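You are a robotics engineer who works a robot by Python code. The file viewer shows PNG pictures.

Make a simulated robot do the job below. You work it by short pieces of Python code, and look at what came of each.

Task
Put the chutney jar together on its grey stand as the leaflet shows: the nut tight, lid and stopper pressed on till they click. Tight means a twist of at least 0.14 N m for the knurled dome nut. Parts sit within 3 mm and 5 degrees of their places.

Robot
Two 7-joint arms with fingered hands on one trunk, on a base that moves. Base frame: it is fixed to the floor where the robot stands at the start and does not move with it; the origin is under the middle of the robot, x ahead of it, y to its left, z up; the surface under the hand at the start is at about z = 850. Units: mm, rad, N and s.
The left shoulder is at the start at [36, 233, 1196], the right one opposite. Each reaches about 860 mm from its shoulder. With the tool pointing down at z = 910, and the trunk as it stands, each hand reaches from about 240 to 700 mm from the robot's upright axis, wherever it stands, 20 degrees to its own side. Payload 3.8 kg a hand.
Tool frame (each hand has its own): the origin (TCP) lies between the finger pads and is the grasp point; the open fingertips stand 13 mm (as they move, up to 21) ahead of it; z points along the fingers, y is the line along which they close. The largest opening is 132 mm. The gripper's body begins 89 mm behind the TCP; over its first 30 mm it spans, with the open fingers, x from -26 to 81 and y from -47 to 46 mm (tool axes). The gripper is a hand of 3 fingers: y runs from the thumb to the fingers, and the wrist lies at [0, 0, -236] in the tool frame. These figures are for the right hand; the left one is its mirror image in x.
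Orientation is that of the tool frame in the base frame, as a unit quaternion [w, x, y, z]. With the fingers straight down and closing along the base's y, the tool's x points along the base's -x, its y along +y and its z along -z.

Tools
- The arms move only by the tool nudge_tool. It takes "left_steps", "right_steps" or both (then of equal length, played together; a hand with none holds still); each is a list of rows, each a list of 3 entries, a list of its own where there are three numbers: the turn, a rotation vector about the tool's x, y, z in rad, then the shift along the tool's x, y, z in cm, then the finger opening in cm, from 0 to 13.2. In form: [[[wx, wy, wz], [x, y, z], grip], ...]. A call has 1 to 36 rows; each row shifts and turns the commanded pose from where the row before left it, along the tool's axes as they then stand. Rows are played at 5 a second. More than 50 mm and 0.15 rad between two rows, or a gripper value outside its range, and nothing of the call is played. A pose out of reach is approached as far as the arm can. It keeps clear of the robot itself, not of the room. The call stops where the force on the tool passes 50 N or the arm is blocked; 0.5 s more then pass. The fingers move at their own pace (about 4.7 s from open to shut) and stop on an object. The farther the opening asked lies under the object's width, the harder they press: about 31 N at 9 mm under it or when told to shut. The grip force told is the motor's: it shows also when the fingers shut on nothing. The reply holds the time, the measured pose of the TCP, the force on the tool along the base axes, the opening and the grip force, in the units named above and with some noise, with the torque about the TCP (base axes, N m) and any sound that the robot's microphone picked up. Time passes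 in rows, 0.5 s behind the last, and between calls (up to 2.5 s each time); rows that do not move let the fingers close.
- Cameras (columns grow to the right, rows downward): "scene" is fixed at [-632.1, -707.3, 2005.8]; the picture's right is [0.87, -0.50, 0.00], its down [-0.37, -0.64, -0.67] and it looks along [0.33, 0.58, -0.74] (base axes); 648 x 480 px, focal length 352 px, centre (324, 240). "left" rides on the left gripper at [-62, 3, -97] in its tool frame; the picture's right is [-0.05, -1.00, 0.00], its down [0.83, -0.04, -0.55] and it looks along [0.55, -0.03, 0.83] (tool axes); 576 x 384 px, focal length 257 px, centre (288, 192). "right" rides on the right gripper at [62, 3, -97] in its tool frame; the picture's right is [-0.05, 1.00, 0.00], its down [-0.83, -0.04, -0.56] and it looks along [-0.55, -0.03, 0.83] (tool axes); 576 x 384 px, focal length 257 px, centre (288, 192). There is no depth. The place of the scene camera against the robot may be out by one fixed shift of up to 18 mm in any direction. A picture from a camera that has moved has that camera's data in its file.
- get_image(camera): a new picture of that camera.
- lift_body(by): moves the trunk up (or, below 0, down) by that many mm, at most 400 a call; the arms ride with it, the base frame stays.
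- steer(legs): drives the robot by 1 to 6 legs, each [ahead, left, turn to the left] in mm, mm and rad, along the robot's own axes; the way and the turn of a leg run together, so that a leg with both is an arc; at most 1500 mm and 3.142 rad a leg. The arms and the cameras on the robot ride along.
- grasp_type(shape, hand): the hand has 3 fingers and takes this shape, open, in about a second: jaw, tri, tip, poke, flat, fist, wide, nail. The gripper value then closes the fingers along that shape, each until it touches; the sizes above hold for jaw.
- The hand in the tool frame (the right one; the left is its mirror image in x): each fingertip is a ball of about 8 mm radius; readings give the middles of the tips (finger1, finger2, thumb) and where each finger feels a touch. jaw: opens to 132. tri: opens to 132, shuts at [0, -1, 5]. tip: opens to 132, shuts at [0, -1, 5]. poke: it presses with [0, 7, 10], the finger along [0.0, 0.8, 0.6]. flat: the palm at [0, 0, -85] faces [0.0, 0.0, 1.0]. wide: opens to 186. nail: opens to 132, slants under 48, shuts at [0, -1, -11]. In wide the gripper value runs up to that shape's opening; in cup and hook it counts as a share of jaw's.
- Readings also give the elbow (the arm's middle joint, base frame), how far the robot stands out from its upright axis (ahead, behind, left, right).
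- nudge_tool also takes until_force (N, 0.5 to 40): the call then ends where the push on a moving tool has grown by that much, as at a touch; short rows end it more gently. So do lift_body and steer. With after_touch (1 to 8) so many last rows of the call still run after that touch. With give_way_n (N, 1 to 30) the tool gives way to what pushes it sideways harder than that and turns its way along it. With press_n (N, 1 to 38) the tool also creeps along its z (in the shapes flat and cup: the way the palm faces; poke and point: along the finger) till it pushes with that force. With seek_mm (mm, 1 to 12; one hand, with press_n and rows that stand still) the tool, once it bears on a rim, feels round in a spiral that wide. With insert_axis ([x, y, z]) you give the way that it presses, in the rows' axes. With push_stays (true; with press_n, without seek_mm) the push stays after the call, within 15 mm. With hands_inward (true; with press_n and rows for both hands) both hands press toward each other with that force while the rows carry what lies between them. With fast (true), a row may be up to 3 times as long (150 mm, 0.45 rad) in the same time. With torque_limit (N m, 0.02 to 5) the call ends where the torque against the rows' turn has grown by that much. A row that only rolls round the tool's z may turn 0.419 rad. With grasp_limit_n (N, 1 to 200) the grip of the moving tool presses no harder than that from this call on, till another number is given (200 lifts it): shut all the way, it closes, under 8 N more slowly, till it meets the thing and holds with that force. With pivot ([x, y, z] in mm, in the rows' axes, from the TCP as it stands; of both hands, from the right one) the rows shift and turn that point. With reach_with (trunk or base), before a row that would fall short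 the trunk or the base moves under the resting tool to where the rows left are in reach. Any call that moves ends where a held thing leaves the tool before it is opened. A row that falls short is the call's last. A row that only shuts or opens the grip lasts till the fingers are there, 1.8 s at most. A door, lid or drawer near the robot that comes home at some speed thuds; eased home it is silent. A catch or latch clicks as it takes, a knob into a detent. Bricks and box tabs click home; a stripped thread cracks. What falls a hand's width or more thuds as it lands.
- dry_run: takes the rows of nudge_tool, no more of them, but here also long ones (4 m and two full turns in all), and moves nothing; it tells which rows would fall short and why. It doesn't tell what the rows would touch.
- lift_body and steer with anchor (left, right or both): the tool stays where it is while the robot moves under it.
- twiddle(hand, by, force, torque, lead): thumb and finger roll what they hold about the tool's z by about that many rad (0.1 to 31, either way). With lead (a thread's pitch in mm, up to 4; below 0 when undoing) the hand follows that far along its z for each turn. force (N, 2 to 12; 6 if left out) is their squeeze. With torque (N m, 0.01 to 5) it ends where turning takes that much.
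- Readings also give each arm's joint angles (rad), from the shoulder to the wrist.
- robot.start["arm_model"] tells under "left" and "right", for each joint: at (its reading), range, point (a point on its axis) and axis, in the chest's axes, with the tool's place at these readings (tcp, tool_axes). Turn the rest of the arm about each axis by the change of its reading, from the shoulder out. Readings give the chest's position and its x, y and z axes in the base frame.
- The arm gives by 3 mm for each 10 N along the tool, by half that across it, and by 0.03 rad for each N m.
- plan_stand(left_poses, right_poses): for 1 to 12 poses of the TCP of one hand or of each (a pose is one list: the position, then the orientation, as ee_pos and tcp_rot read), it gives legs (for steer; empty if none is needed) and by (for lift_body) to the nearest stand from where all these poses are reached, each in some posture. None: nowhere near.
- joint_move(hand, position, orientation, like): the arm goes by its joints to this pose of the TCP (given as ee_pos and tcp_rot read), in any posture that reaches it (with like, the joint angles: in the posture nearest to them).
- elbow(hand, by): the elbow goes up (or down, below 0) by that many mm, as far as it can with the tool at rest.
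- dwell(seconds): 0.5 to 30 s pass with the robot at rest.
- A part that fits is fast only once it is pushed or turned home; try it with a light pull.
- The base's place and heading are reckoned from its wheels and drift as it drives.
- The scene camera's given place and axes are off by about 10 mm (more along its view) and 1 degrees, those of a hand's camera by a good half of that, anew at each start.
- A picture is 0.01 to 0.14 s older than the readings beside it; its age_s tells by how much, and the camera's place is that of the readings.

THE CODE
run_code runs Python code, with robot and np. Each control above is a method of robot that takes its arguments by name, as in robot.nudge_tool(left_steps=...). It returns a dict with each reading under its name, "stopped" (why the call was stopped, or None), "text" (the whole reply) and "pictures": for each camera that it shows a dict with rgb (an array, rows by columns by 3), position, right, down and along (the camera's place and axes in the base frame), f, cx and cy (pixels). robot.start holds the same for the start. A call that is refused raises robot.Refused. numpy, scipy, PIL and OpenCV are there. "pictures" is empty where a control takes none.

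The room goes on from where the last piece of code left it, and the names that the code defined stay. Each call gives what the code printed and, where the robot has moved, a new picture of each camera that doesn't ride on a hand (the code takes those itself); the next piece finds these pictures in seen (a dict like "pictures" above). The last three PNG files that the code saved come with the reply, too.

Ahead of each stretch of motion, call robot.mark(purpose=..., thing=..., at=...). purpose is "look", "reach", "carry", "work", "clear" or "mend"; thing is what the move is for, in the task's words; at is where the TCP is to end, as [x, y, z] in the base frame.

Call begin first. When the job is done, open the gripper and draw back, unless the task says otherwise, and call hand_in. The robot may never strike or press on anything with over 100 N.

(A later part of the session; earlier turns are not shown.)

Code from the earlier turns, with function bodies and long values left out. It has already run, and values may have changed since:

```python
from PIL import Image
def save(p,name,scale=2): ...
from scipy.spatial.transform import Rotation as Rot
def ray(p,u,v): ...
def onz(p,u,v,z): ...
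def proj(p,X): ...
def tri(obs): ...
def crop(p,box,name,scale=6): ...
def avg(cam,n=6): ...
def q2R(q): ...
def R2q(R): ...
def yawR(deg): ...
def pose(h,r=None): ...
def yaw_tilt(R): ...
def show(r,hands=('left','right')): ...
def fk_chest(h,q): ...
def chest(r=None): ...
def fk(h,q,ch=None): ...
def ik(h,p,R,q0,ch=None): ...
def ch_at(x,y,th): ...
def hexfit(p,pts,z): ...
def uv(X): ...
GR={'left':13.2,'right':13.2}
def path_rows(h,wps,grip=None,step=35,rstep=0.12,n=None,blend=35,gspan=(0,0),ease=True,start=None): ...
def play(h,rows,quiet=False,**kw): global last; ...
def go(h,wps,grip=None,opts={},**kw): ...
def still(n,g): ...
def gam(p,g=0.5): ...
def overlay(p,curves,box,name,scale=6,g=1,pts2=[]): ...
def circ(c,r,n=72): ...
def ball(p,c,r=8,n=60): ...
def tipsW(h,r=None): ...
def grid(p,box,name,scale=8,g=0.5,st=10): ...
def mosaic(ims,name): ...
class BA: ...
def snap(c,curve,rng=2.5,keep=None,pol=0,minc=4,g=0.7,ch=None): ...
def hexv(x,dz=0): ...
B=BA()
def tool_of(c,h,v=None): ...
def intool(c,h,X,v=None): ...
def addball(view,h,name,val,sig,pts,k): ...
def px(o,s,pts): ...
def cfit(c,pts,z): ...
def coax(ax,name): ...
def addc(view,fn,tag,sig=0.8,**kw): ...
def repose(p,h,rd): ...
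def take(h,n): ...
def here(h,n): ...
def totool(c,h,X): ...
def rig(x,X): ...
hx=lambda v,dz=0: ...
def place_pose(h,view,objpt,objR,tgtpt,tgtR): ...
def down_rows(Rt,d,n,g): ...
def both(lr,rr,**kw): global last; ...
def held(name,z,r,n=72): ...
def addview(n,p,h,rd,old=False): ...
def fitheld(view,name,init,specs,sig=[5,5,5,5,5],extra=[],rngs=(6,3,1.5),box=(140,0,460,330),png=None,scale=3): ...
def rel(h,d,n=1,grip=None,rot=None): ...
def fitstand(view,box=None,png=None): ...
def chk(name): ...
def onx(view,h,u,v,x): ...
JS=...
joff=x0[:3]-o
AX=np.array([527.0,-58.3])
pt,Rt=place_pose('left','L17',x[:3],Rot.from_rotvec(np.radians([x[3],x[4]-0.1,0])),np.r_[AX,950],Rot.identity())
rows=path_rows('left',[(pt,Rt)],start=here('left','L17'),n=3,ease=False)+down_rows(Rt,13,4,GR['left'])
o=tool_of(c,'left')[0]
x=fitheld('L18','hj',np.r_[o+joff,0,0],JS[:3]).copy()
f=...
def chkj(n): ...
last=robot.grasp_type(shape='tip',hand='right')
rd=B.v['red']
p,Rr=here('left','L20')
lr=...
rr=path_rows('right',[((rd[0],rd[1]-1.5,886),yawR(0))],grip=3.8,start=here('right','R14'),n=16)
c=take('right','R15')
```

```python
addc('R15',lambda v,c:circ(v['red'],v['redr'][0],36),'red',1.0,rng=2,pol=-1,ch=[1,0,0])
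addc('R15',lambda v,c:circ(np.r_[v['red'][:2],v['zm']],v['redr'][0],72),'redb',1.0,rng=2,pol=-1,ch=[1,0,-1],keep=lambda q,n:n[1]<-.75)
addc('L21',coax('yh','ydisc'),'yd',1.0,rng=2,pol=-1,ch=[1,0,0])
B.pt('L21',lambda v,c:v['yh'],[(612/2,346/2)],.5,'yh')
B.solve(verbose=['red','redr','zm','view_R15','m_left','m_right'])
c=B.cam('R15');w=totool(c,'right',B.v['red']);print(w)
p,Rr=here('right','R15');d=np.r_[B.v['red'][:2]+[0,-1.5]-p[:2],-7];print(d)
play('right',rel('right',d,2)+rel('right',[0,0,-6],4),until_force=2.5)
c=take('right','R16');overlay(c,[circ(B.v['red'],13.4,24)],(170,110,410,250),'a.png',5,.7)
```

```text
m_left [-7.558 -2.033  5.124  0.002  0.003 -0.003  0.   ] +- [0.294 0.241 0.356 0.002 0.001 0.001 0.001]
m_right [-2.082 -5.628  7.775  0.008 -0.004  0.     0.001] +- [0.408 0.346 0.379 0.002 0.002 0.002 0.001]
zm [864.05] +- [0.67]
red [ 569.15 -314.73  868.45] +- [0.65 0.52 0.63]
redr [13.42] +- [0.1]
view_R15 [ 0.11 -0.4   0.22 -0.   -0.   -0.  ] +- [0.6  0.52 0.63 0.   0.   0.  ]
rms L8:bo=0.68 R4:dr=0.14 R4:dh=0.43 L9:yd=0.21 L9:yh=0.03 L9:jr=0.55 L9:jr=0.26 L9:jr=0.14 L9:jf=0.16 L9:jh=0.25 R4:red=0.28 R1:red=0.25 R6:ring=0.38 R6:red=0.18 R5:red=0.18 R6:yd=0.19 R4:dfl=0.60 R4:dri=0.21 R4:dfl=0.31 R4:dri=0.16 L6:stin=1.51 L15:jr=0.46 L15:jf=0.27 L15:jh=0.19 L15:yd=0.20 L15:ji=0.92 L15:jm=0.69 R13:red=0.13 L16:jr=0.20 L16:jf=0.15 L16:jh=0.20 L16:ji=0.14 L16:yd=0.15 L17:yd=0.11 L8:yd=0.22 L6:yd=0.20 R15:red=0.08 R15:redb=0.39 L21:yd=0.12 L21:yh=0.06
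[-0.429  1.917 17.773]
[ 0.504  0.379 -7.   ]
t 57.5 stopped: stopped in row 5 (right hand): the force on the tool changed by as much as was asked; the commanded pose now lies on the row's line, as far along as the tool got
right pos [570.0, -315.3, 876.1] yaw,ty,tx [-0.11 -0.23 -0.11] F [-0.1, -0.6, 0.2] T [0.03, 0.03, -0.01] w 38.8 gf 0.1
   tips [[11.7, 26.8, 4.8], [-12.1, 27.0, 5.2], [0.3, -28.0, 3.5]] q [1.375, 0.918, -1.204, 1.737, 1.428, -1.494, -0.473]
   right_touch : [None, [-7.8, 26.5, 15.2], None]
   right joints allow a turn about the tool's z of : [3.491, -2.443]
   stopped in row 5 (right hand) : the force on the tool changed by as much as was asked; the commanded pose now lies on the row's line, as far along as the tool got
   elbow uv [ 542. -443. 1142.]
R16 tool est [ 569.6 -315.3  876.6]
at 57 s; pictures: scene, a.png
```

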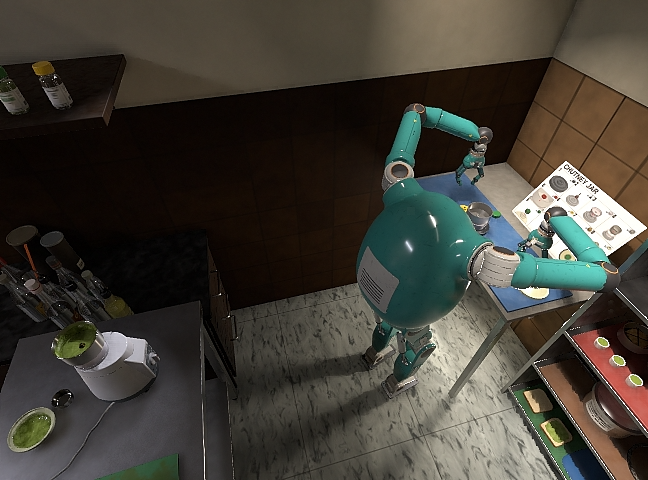

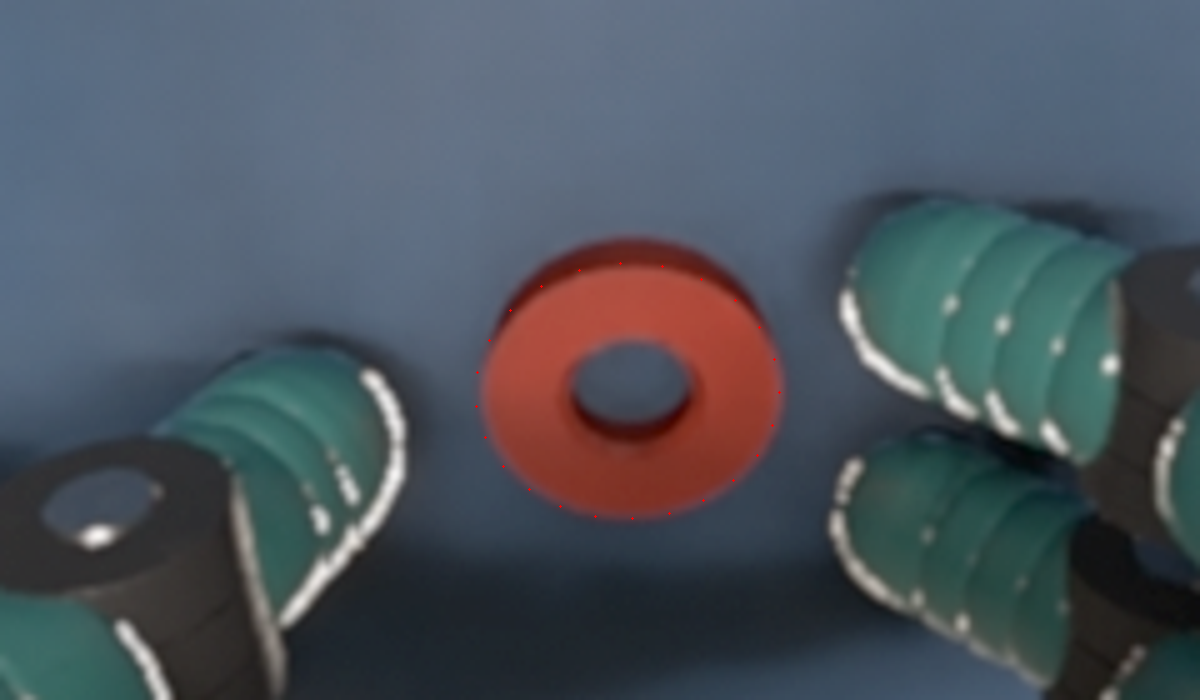

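```python
play('right',still(3,1.2),grasp_limit_n=5,press_n=3)
c=take('right','R17');overlay(c,[circ(B.v['red'],13.4,24)],(170,110,410,250),'a.png',5,.7)
```

```text
t 59.2 stopped: None
right pos [570.0, -315.2, 875.7] yaw,ty,tx [-0.11 -0.23 -0.11] F [-0.5, 0.3, 4.0] T [0.01, 0.01, -0.03] w 18.7 gf 5.3
   tips [[11.8, 14.7, 5.1], [-12.0, 14.8, 5.1], [-0.1, -16.7, 2.9]] q [1.375, 0.916, -1.204, 1.735, 1.428, -1.494, -0.473]
   left_mean force : [0.15, -0.31, 0.06]
   right_mean force : [0.02, 0.18, 3.62]
   right_touch : [[9.6, 10.4, 8.4], [-7.3, 9.7, 7.3], [-1.6, -12.7, 8.1]]
   right joints allow a turn about the tool's z of : [3.491, -2.443]
   elbow uv [ 542. -439. 1141.]
R17 tool est [ 569.7 -315.1  876.3]
at 59 s; pictures: scene, a.png
```

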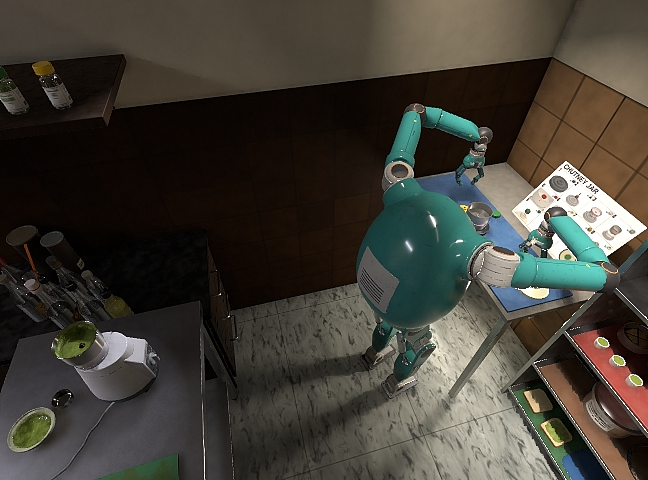

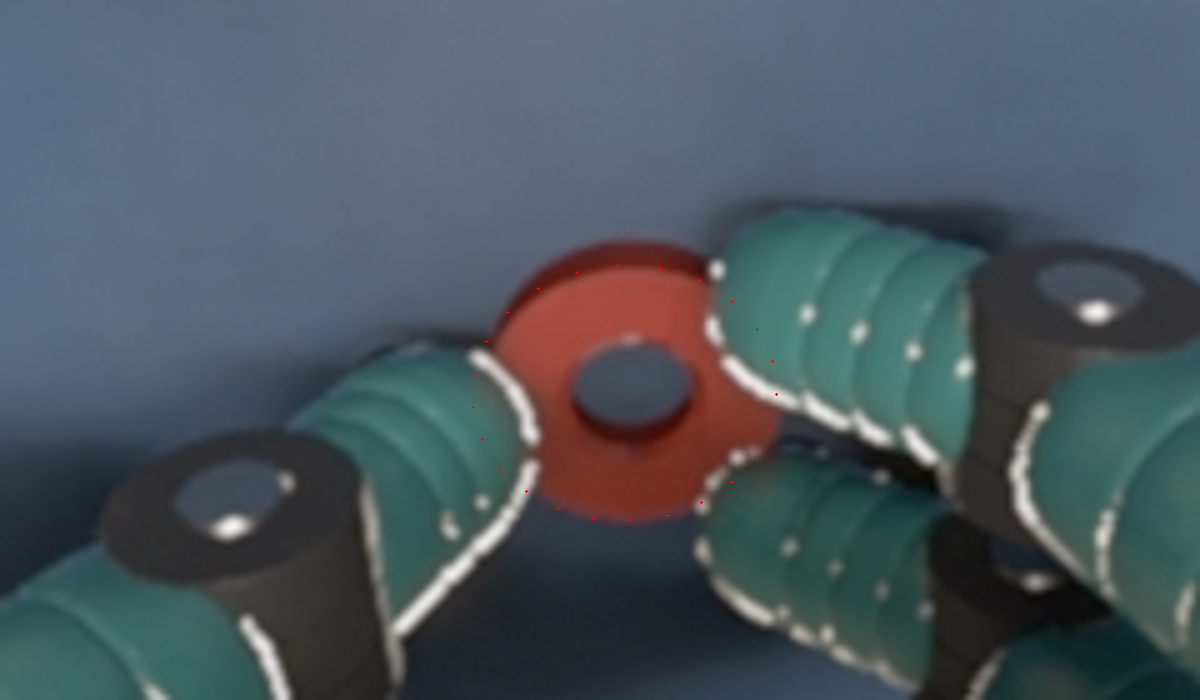

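```python
robot.mark(purpose='carry',thing='red washer',at=[AX[0],AX[1],946])
play('right',rel('right',[0,0,4],1)+rel('right',[0,0,14],2))
c=take('right','R18');o=tool_of(c,'right')[0]
WS=[(0,13.42,dict(pol=-1,ch=[1,-.5,-.5],keep=lambda q,n:(n[1]<-.45 and n[0]<.4) or (n[1]>.85),minc=12))]
x=fitheld('R18','hw',np.r_[o+[-.5,.4,-8],0,0],WS,sig=[3,3,2,5,5],rngs=(2,1.5),png='a.png',box=(170,110,410,250),scale=5);print(x[:3]-o)
```

```text
t 60.1 stopped: stopped in row 3 (right hand): the held thing left the tool; the commanded pose is now the measured one
right pos [569.8, -315.3, 893.0] yaw,ty,tx [-0.11 -0.23 -0.11] F [0.2, -1.5, 0.8] T [-0.01, -0.03, -0.02] w 15.5 gf 1.3
   tips [[12.0, 12.0, 3.6], [-11.8, 12.9, 4.5], [-0.4, -14.0, 3.0]] q [1.396, 0.929, -1.187, 1.749, 1.452, -1.522, -0.468]
   right joints allow a turn about the tool's z of : [3.491, -2.443]
   stopped in row 3 (right hand) : the held thing left the tool; the commanded pose is now the measured one
   elbow uv [ 542. -442. 1148.]
R18 tool est [ 569.2 -315.4  893.5]
Traceback (most recent call last):
  File "code47", line 6, in <module>
    x=fitheld('R18','hw',np.r_[o+[-.5,.4,-8],0,0],WS,sig=[3,3,2,5,5],rngs=(2,1.5),png='a.png',box=(170,110,410,250),scale=5);print(x[:3]-o)
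  File "code32", line 16, in fitheld
    old=B.obs;B.obs=old[n0:];B.solve(free=[name]+extra,verbose=False if rg!=rngs[-1] else [name]+extra);B.obs=old
                             ~~~~~~~^^^^^^^^^^^^^^^^^^^^^^^^^^^^^^^^^^^^^^^^^^^^^^^^^^^^^^^^^^^^^^^^^^^
  File "code11", line 39, in solve
    J=np.zeros((oi[-1],idx[-1]))
TypeError: 'numpy.float64' object cannot be interpreted as an integer
at 60 s; pictures: scene
```

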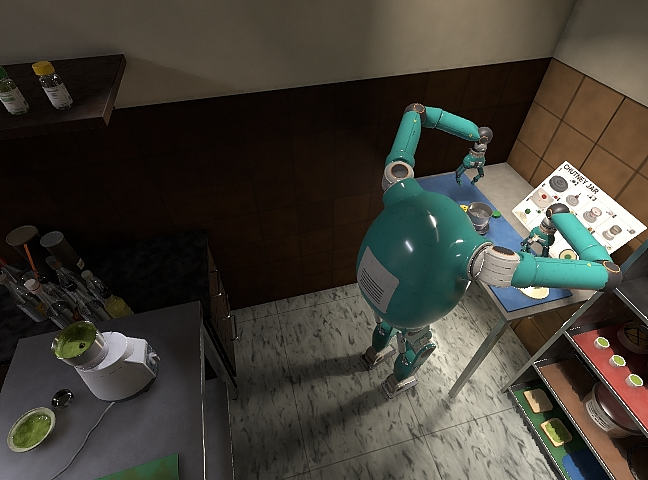

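```python
print(len(B.obs))
if len(B.obs)==0:
    for n in B.v:
        if n[:5]!='view_': B.pri[n]=(B.v[n].copy(),np.full(len(B.v[n]),1e-4 if n[:2]=='m_' or n=='odo' else 0.3))
def fitheld(view,name,init,specs,sig=[5,5,5,5,5],extra=[],rngs=(6,3,1.5),box=(140,0,460,330),png=None,scale=3):
    B.par(name,init,sig);old=B.obs
    try:
        for rg in rngs:
            B.obs=[]
            for z,r,kw in specs: addc(view,held(name,z,r,72 if r>10 else 24),name,0.7,rng=rg,**kw)
            if not B.obs: print('no edges');break
            B.solve(free=[name]+extra,verbose=False if rg!=rngs[-1] else [name]+extra)
    finally: B.obs=old
    c=B.cam(view)
    if png: overlay(c,[held(name,z,r,72 if r>10 else 24)(B.v,c) for z,r,kw in specs],box,png,scale,.7)
    return B.v[name].copy()
c=take('right','R18');overlay(c,[circ(B.v['red'],13.4,24)],(170,110,410,250),'a.png',5,.7)
grid(B.cam('R13'),(150,150,450,280),'b.png',4,.6)
cl=take('left','L22');grid(cl,(385,320,445,384),'c.png',12,.7)
```

```text
0
R18 tool est [ 569.2 -315.4  893.5]
L22 tool est [597.7  98.6 985.1]
at 60 s; pictures: a.png, b.png, c.png
```

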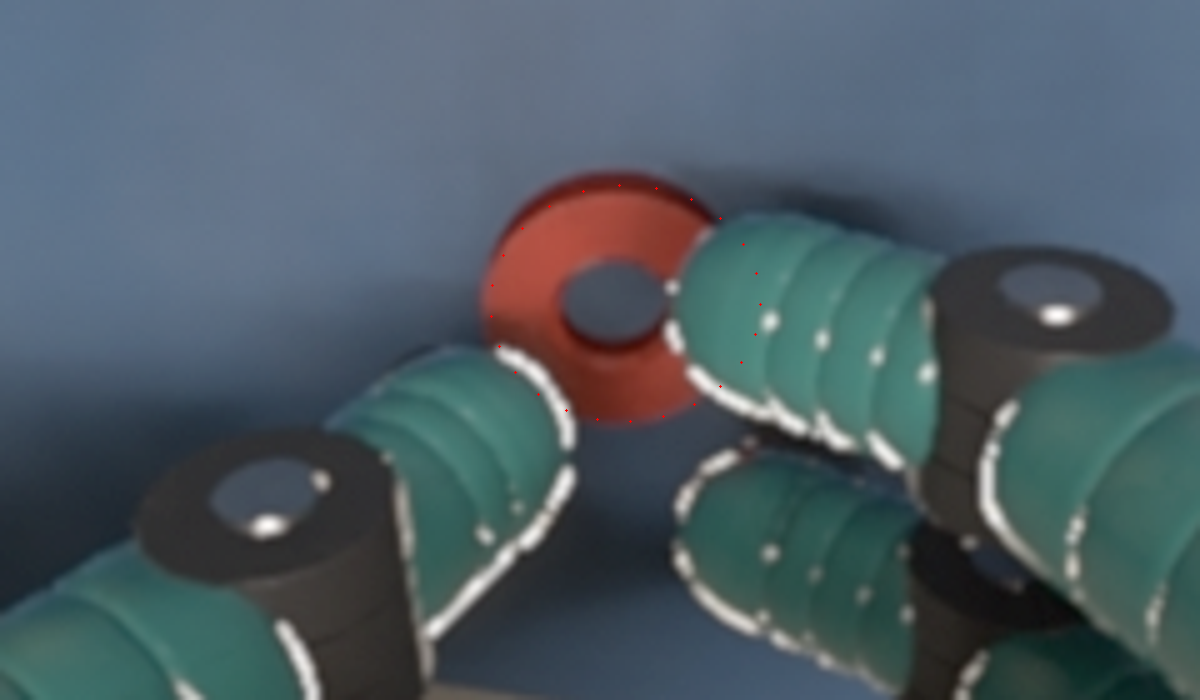

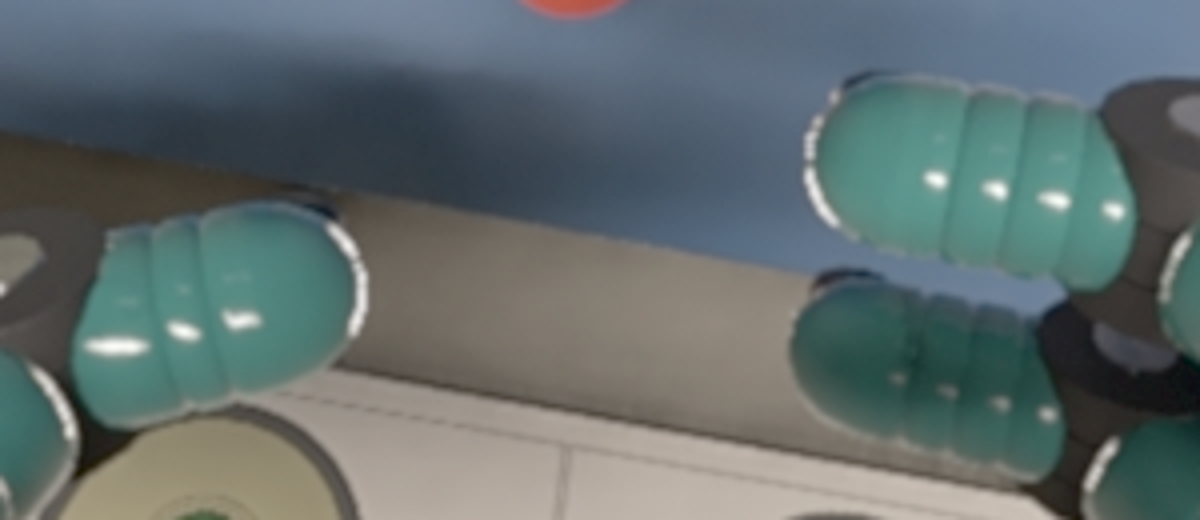

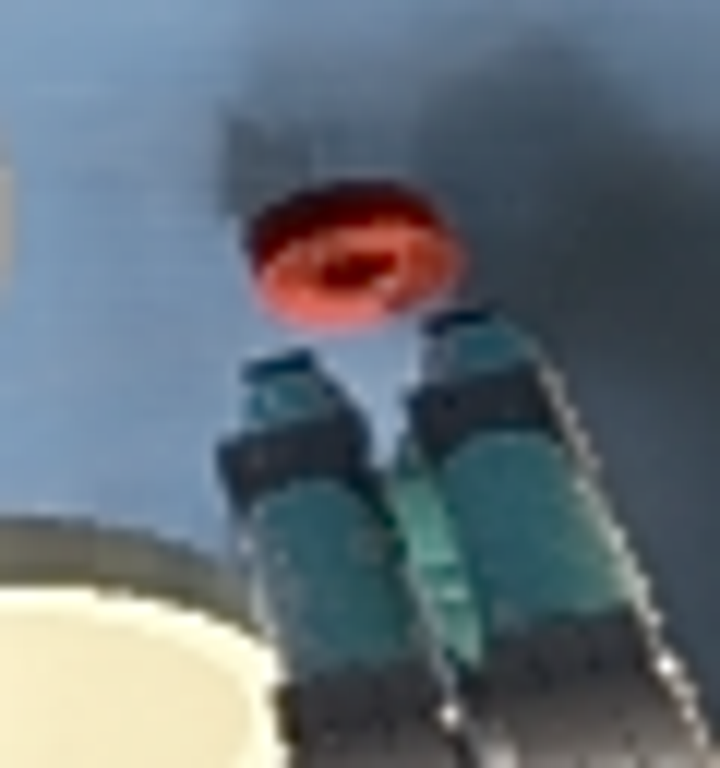

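```python
x=fitheld('R18','hw',np.r_[B.v['red']+[.5,-1,0],0,0],WS,sig=[3,3,.3,1e-3,1e-3],rngs=(3,1.5))
robot.mark(purpose='mend',thing='red washer',at=[x[0],x[1],876])
RT=Rot.from_euler('x',3.8,degrees=True)*yawR(0)
p,Rr=here('right','R18')
rows=still(1,3.4)+path_rows('right',[((x[0],x[1]-1.4,880),RT)],grip=3.4,start=(p,Rr),n=4,ease=False)+down_rows(RT,6,4,3.4)
play('right',rows,until_force=3)
c=take('right','R19');overlay(c,[circ(x[:3],13.4,24)],(170,110,410,250),'a.png',5,.7)
```

```text
hw [ 569.16 -315.86  868.55    0.     -0.  ] +- [0.25 0.24 0.29 0.   0.  ]
rms R18:hw=0.48
t 62.9 stopped: stopped in row 8 (right hand): the force on the tool changed by as much as was asked; the commanded pose now lies on the row's line, as far along as the tool got
right pos [568.3, -318.2, 877.9] yaw,ty,tx [0.11 0.12 3.67] F [0.2, -0.3, 0.5] T [0.0, -0.04, 0.01] w 34.7 gf 0.0
   tips [[11.9, 25.1, 4.8], [-11.3, 24.9, 5.6], [0.2, -26.6, 4.5]] q [1.342, 0.953, -1.169, 1.747, 1.457, -1.456, -0.511]
   right joints allow a turn about the tool's z of : [3.491, -2.443]
   stopped in row 8 (right hand) : the force on the tool changed by as much as was asked; the commanded pose now lies on the row's line, as far along as the tool got
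   elbow uv [ 535. -455. 1137.]
R19 tool est [ 568.2 -318.   878.2]
at 63 s; pictures: scene, a.png
```

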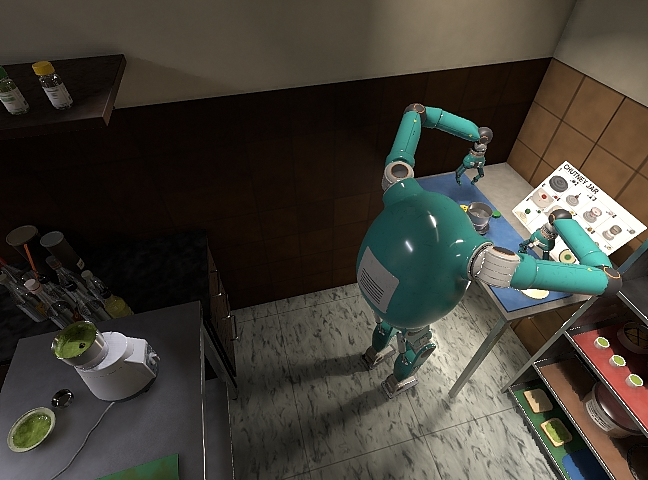

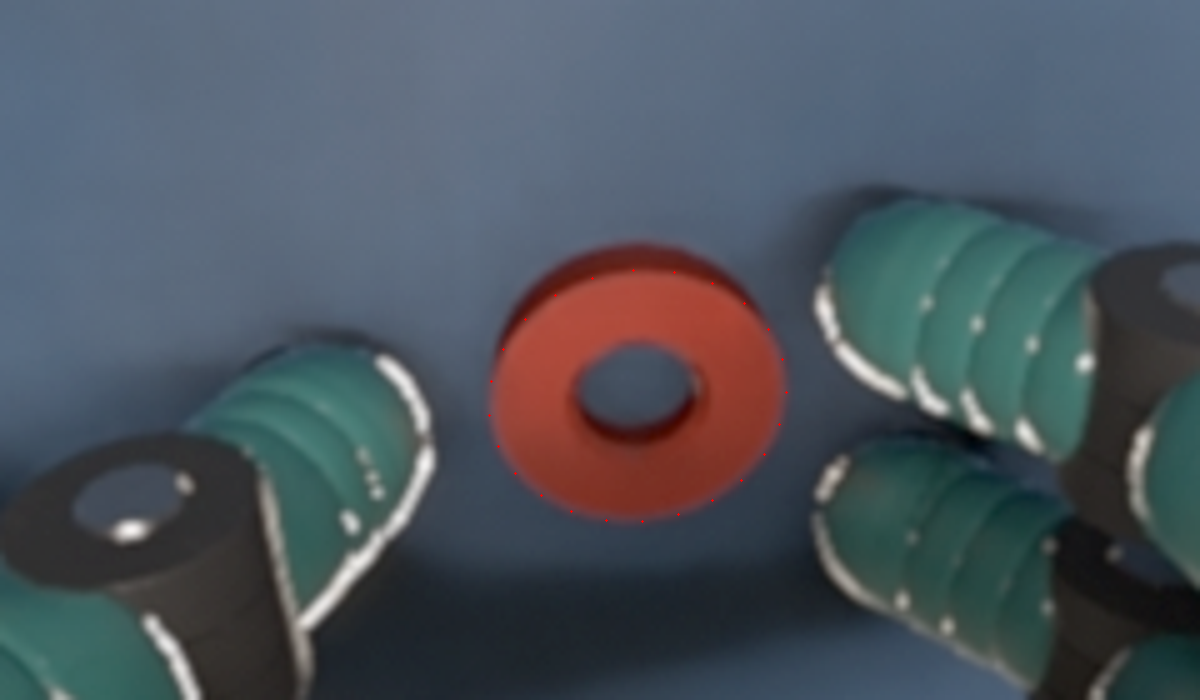

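```python
play('right',still(1,2.5)+still(5,2.5),press_n=6)
c=take('right','R20');o=tool_of(c,'right')[0]
def wash(n,z0=None):
    c=B.cam(n);x=fitheld(n,'hw',np.r_[B.v['hw'][:3] if z0 is None else z0,0,0],WS,sig=[3,3,2,1e-3,1e-3],rngs=(4,1.5),png='a.png',box=(170,110,410,250),scale=5)
    print('washer in tool',totool(c,'right',x[:3]),'tips rel washer top',(intool(c,'right',last['right_fingertips'])-x[:3]).round(1).tolist())
wash('R20')
```

```text
t 65.0 stopped: None
right pos [568.9, -318.2, 878.7] yaw,ty,tx [-0.11 -0.    3.21] F [-0.8, -1.3, 6.7] T [-0.13, 0.02, -0.07] w 23.0 gf 0.1
   tips [[12.1, 19.5, 5.2], [-11.9, 20.7, 5.9], [-0.2, -21.4, 4.8]] q [1.344, 0.949, -1.169, 1.742, 1.456, -1.457, -0.51]
   left_mean force : [-0.03, 0.03, 0.02]
   right_mean force : [-1.11, -1.29, 7.32]
   right_touch : [None, None, [-0.1, -24.1, 15.4]]
   right joints allow a turn about the tool's z of : [3.491, -2.443]
   elbow uv [ 535. -455. 1137.]
R20 tool est [ 569.1 -317.6  878.3]
hw [ 564.9  -315.63  874.06   -0.     -0.  ] +- [0.3  0.14 0.47 0.   0.  ]
rms R20:hw=0.61
washer in tool [4.224 1.711 4.37 ] tips rel washer top [[-7.8, 17.8, 0.2], [16.2, 19.0, -0.5], [4.4, -23.1, -1.7]]
at 65 s; pictures: scene, a.png
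```

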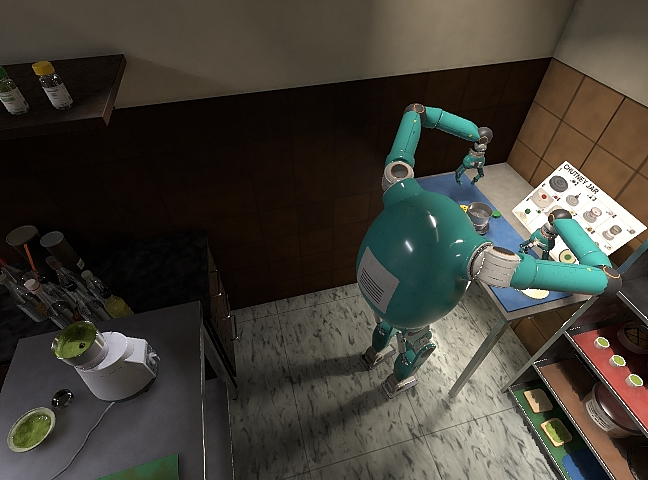

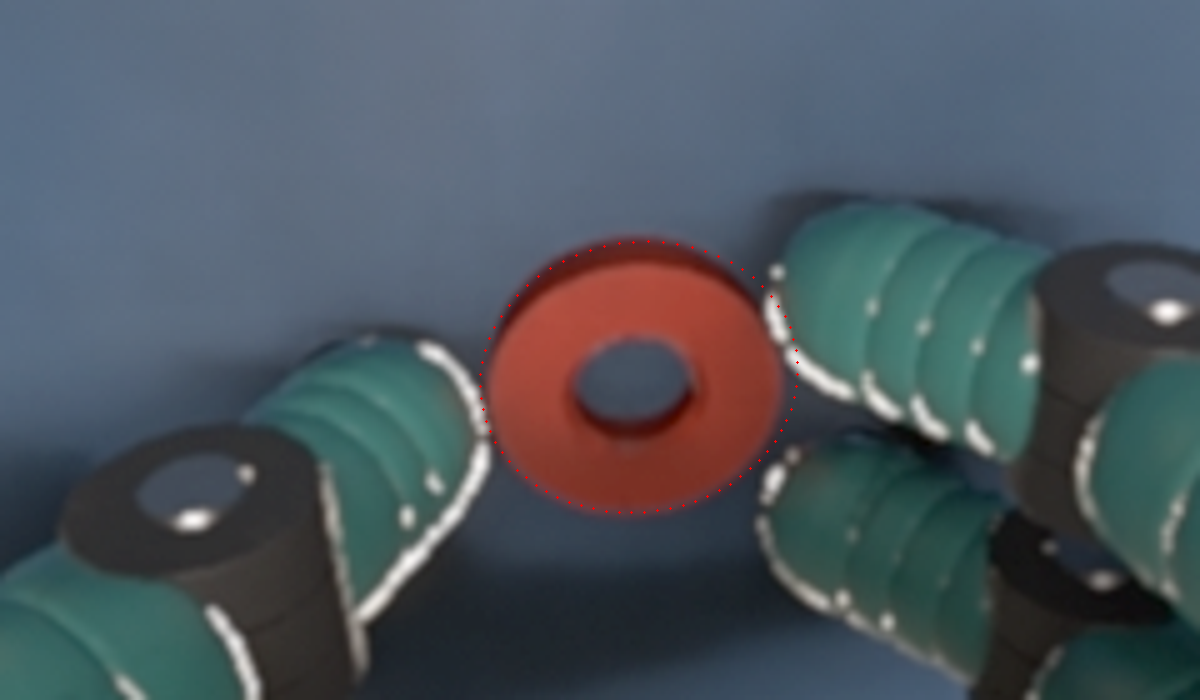

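```python
play('right',rel('right',[0,0.6,1.2],2,rot=[-3.5,0,0])+rel('right',[0,0,-3],4),until_force=2)
WS=[(0,13.42,dict(pol=-1,ch=[1,0,0],keep=lambda q,n:(n[1]<-.45 and n[0]<.4) or (n[1]>.85),minc=12))]
c=take('right','R21');wash('R21',[569.2,-315.8,868.5])
```

```text
t 66.8 stopped: stopped in row 6 (right hand): the force on the tool changed by as much as was asked; the commanded pose now lies on the row's line, as far along as the tool got
right pos [568.2, -316.1, 877.1] yaw,ty,tx [0.23 0.   0.46] F [-0.1, -0.4, 0.3] T [-0.03, -0.02, 0.0] w 23.7 gf 0.1
   tips [[12.1, 19.5, 5.2], [-11.9, 20.7, 5.9], [-0.3, -22.1, 4.1]] q [1.365, 0.925, -1.192, 1.74, 1.431, -1.494, -0.487]
   right_touch : [None, None, [2.4, -23.5, 15.6]]
   right joints allow a turn about the tool's z of : [3.491, -2.443]
   stopped in row 6 (right hand) : the force on the tool changed by as much as was asked; the commanded pose now lies on the row's line, as far along as the tool got
   elbow uv [ 537. -443. 1137.]
R21 tool est [ 568.5 -316.5  876.9]
hw [ 569.64 -315.51  867.73    0.      0.  ] +- [0.3  0.14 0.47 0.   0.  ]
rms R21:hw=0.10
washer in tool [-1.188  0.896  9.135] tips rel washer top [[-13.4, 18.5, 4.1], [10.6, 19.8, 3.4], [-0.8, -23.0, 4.9]]
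at 67 s; pictures: scene, a.png
```

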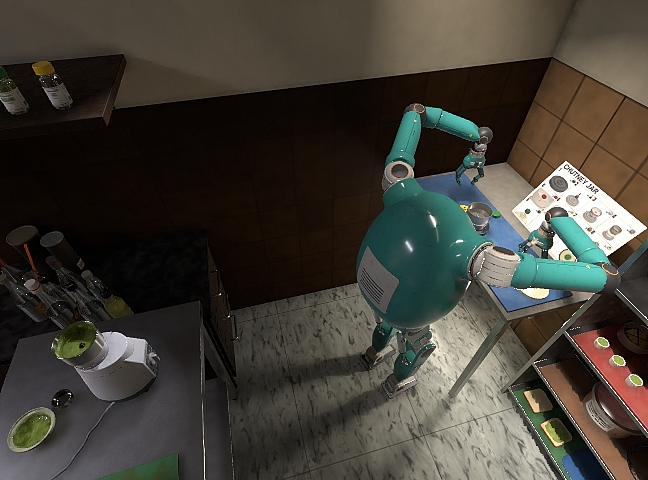

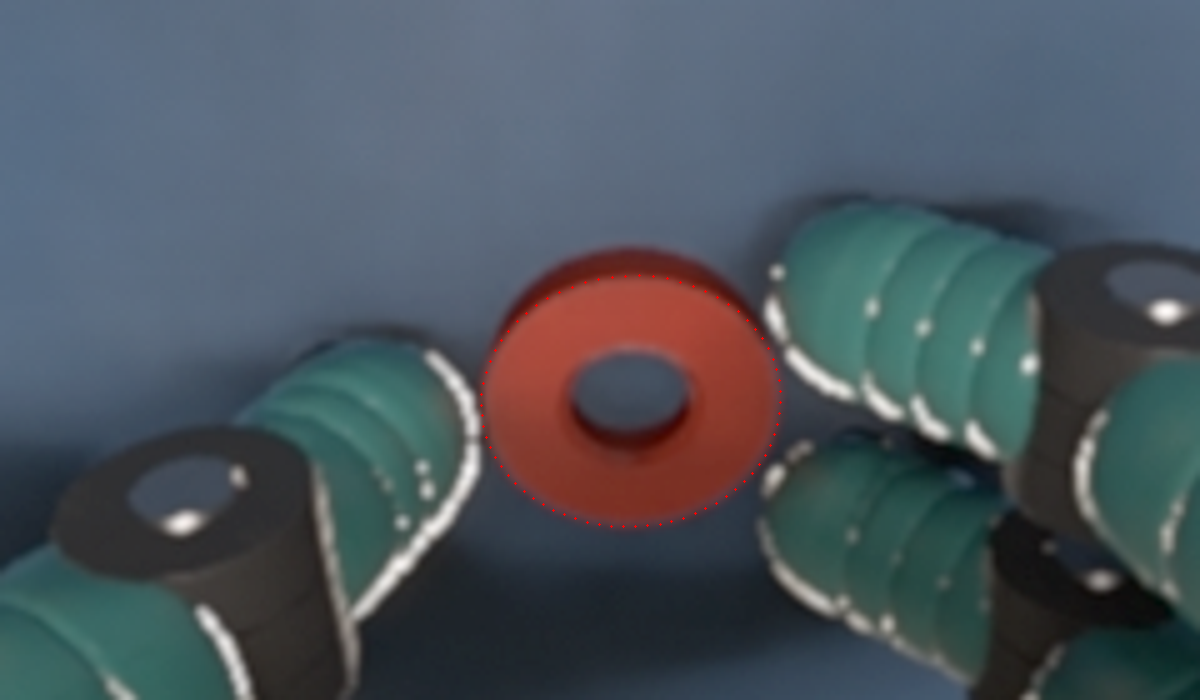

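```python
play('right',still(4,1.4),grasp_limit_n=2)
c=take('right','R22');wash('R22',[569.2,-315.8,868.5]);Image.open('a.png').save('b.png')
play('right',rel('right',[0,0,8],3))
c=take('right','R23');overlay(c,[circ([569.2,-315.8,868.5],13.4,24),circ([569.2,-315.8,876.5],13.4,24)],(170,110,410,250),'a.png',5,.7)
```

```text
t 67.9 stopped: None
right pos [568.3, -315.9, 877.0] yaw,ty,tx [0.23 0.   0.57] F [-0.7, -1.0, 0.6] T [0.02, -0.06, 0.02] w 17.1 gf 2.4
   tips [[11.6, 15.3, 5.6], [-12.5, 16.6, 5.2], [0.4, -16.7, 3.8]] q [1.365, 0.925, -1.192, 1.74, 1.431, -1.492, -0.487]
   left_mean force : [0.19, 0.18, 0.11]
   right_mean force : [0.11, -0.24, 0.52]
   right_touch : [[9.1, 11.2, 8.9], [-7.2, 12.0, 9.0], [-0.2, -10.5, 9.0]]
   right joints allow a turn about the tool's z of : [3.491, -2.443]
   elbow uv [ 537. -443. 1137.]
R22 tool est [ 568.6 -316.2  876.8]
hw [ 569.63 -314.5   867.71    0.      0.  ] +- [0.32 0.14 0.5  0.   0.  ]
rms R22:hw=0.13
washer in tool [-1.041  1.627  9.132] tips rel washer top [[-12.7, 13.6, 3.7], [11.4, 15.0, 4.1], [-1.4, -18.4, 5.2]]
t 68.9 stopped: stopped in row 3 (right hand): the held thing left the tool; the commanded pose is now the measured one
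right pos [568.6, -316.4, 885.0] yaw,ty,tx [0.23 0.   0.57] F [0.0, 0.0, 0.4] T [0.02, -0.03, 0.01] w 15.9 gf 0.1
   tips [[11.6, 15.3, 5.6], [-12.0, 13.9, 5.3], [-0.3, -16.2, 2.8]] q [1.374, 0.93, -1.183, 1.745, 1.442, -1.504, -0.485]
   right joints allow a turn about the tool's z of : [3.491, -2.443]
   stopped in row 3 (right hand) : the held thing left the tool; the commanded pose is now the measured one
   elbow uv [ 536. -443. 1141.]
R23 tool est [ 568.6 -316.3  884.9]
at 69 s; pictures: scene, b.png, a.png
```

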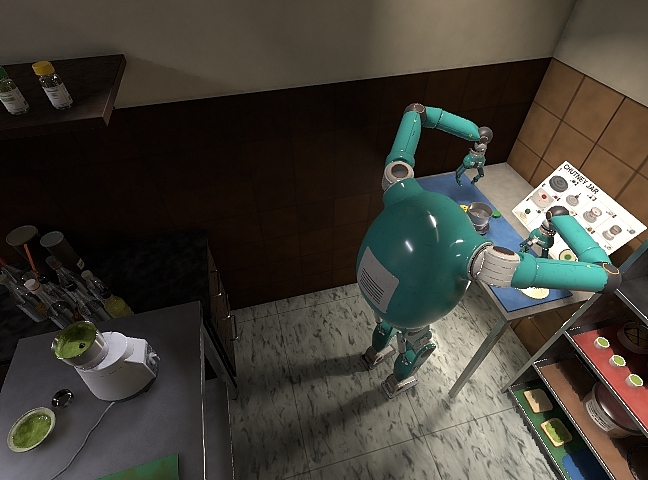

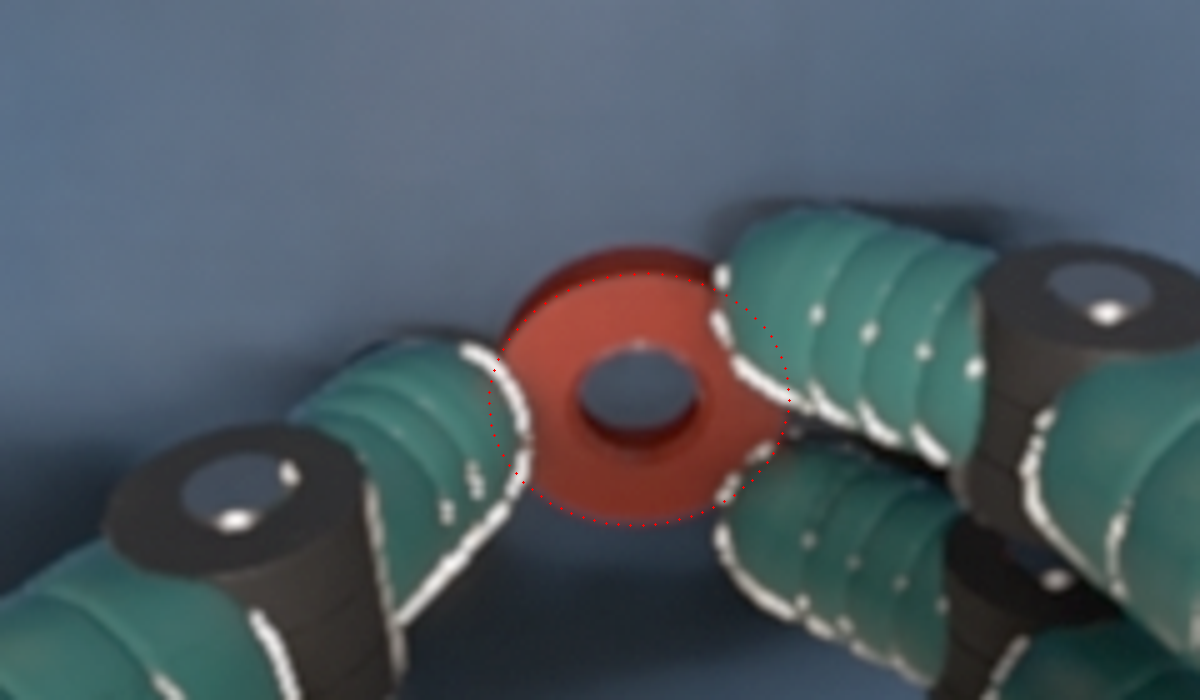

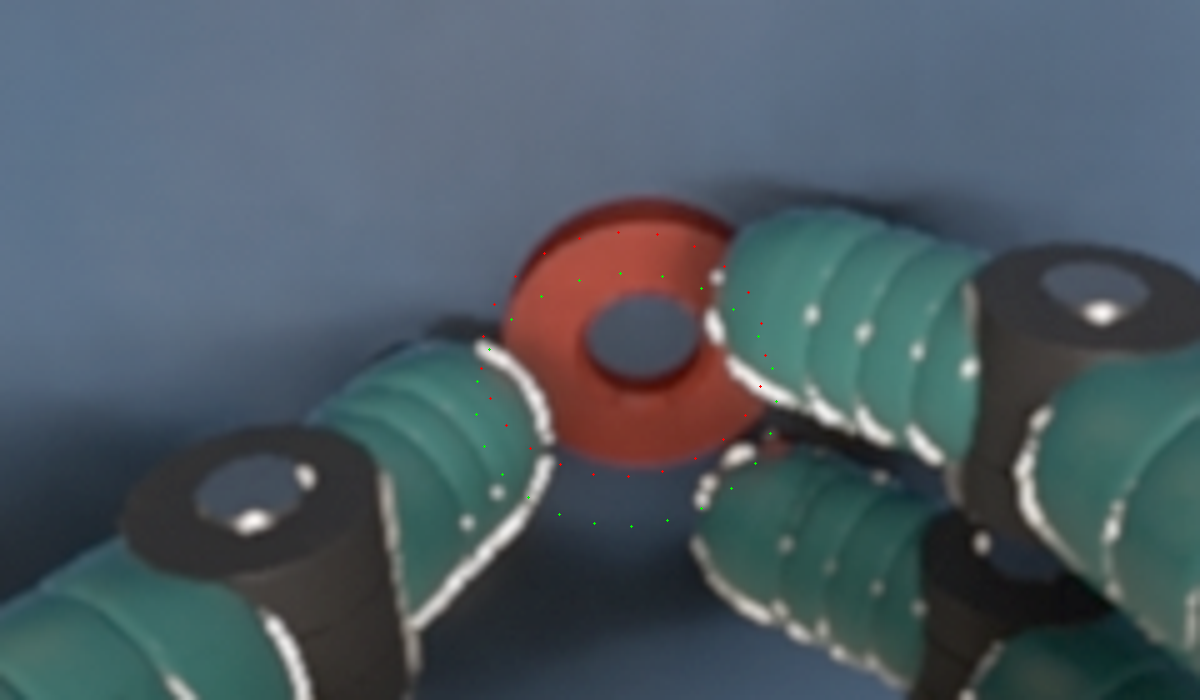

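```python
mosaic([grid(B.cam('L6'),(432,198,482,248),None,12,.8),grid(B.cam('R4'),(352,58,402,108),None,12,.8)],'a.png')
mosaic([grid(B.cam('R5'),(392,80,442,130),None,12,.8),grid(B.cam('L1'),(480,107,530,157),None,12,.8)],'b.png')
grid(B.cam('R13'),(0,100,576,384),'c.png',2,.6)
```

```text
at 69 s; pictures: a.png, b.png, c.png
```

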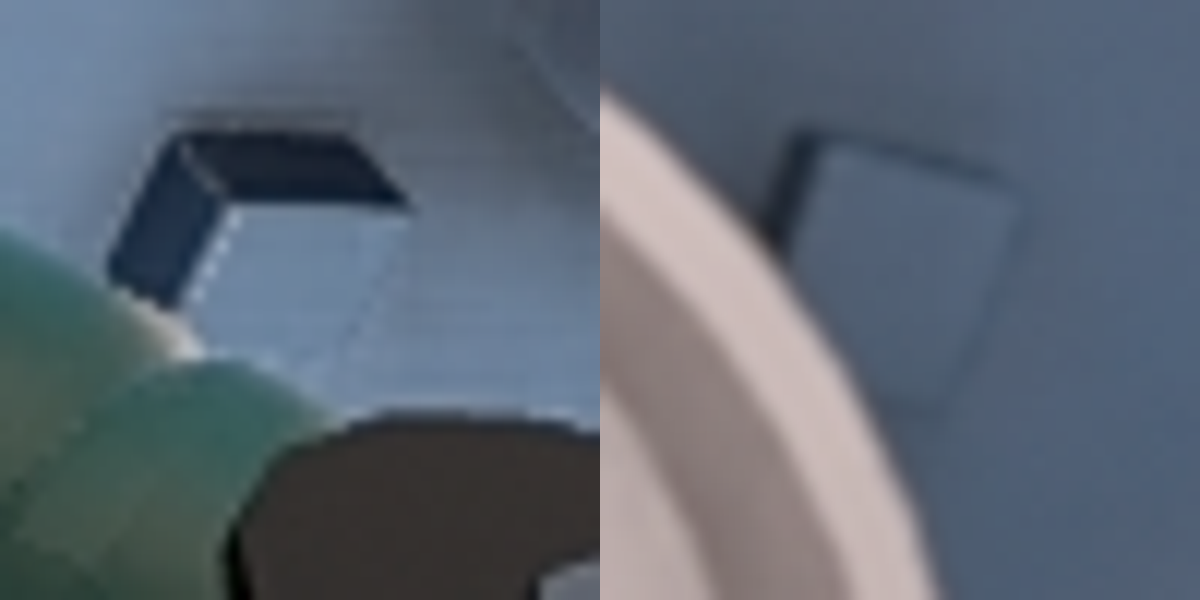

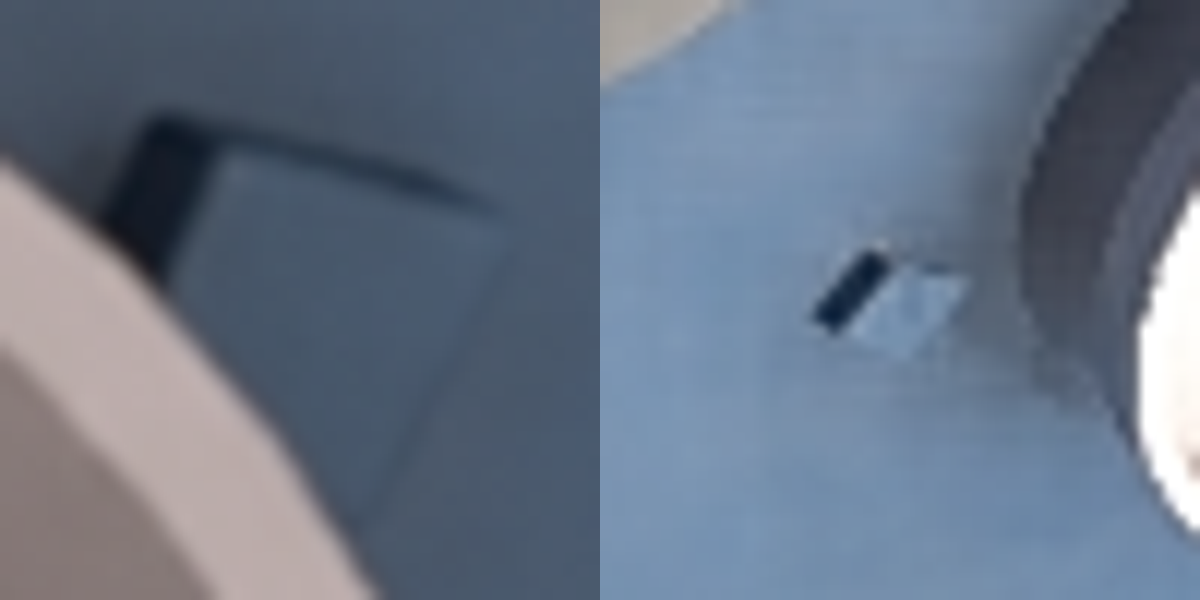

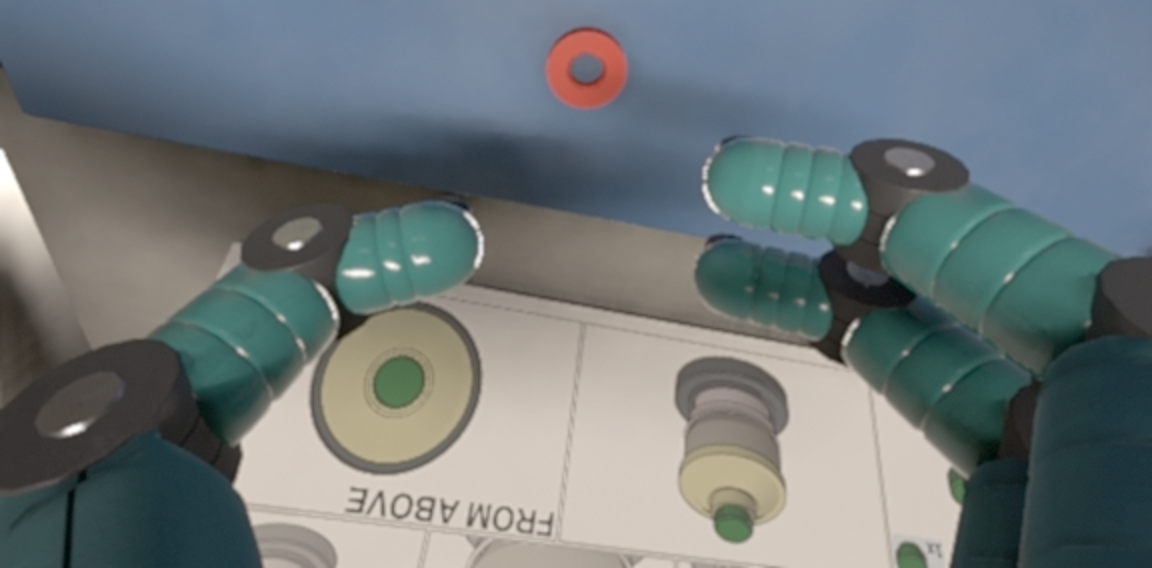

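```python
cL6,cR4,cR5,cL1=[B.cam(n) for n in ('L6','R4','R5','L1')]
A=lambda c,o,u,v:(c,o[0]+u/12,o[1]+v/12)
print('far-left top',tri([A(cL6,(432,198),228,202),A(cR4,(302,58),950,420),A(cL1,(430,107),895,268)]))
print('near-left top',tri([A(cR5,(392,80),513,222),A(cR4,(302,58),1027,198),A(cL1,(430,107),836,340)]))
print('near-right top',tri([A(cR5,(392,80),226,150),A(cR4,(302,58),826,146),A(cL1,(430,107),905,360)]))
print('far-right top',tri([A(cL6,(432,198),418,213),A(cL1,(430,107),972,280)]))
print('far-left bottom',tri([A(cL6,(432,198),176,133),A(cL1,(430,107),870,245)]),onz(*A(cL6,(432,198),176,133),862),onz(*A(cR5,(392,80),155,112),862))
x=fitheld('R23','hw',[568.5,-314.5,868,0,0],WS,sig=[3,3,.3,1e-3,1e-3],rngs=(3,1.5))
```

```text
far-left top (array([ 448.2, -154.6,  870. ]), [array([-0.5,  0.8]), array([-0.3, -0.6]), array([ 0.3, -0.5])])
near-left top (array([ 437.2, -151.7,  870.1]), [array([-0. , -0.5]), array([ 0.4, -0.4]), array([ 0.3, -0.2])])
near-right top (array([ 434.4, -162.6,  870.2]), [array([-0.6,  0. ]), array([0.3, 0.1]), array([-0.,  0.])])
far-right top (array([ 446.5, -165.2,  870.9]), [array([-0.1, -0.1]), array([0.1, 0. ])])
far-left bottom (array([ 448.1, -155.6,  862.6]), [array([0.2, 0.1]), array([-0.1, -0. ])]) [ 447.703 -155.857  862.   ] [ 434.841 -161.719  862.   ]
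hw [ 568.58 -313.8   868.03   -0.     -0.  ] +- [0.17 0.14 0.27 0.   0.  ]
rms R23:hw=0.22
at 69 s; pictures: none, as the robot has not moved
```

```python
W0=x[:3].copy()
robot.mark(purpose='mend',thing='red washer',at=[W0[0],W0[1]-1.5,861])
play('right',rel('right',[0,0,7],1,grip=2.5))
last=robot.grasp_type(shape='nail',hand='right');GR['right']=13.2
c=take('right','R24');p,Rr=here('right','R24')
rows=still(1,3.8)+path_rows('right',[((W0[0],W0[1]-1.5,866),yawR(0))],grip=3.8,start=(p,Rr),n=7)
play('right',rows,until_force=4,grasp_limit_n=20)
c=take('right','R25');wash('R25',W0)
```

```text
t 69.5 stopped: None
right pos [569.1, -315.8, 891.1] yaw,ty,tx [ 0.23 -0.11  0.57] F [0.6, -0.3, 0.0] T [0.0, 0.01, 0.01] w 24.2 gf 0.0
   tips [[11.6, 20.0, 5.4], [-12.2, 19.4, 5.3], [-0.7, -20.5, 4.4]] q [1.382, 0.935, -1.176, 1.751, 1.452, -1.515, -0.483]
   right joints allow a turn about the tool's z of : [3.491, -2.443]
   elbow uv [ 539. -449. 1144.]
R24 tool est [ 568.2 -316.2  890.5]
t 74.3 stopped: None
right pos [569.2, -315.2, 867.6] yaw,ty,tx [ 0.34 -0.23  0.  ] F [0.3, 0.2, 0.7] T [0.0, 0.02, 0.0] w 38.4 gf 0.0
   tips [[12.2, 27.3, -10.6], [-12.2, 27.3, -10.5], [-0.2, -27.9, -11.5]] q [1.353, 0.908, -1.201, 1.728, 1.407, -1.489, -0.483]
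   right joints allow a turn about the tool's z of : [3.491, -2.443]
   elbow uv [ 538. -442. 1132.]
R25 tool est [ 569.5 -315.5  867.4]
hw [ 568.61 -313.21  868.16    0.     -0.  ] +- [0.3  0.14 0.42 0.   0.  ]
rms R25:hw=0.10
washer in tool [ 0.827  2.248 -0.762] tips rel washer top [[-11.6, 25.0, 9.8], [12.8, 25.1, 9.8], [1.2, -30.1, 10.7]]
at 74 s; pictures: scene, a.png
```

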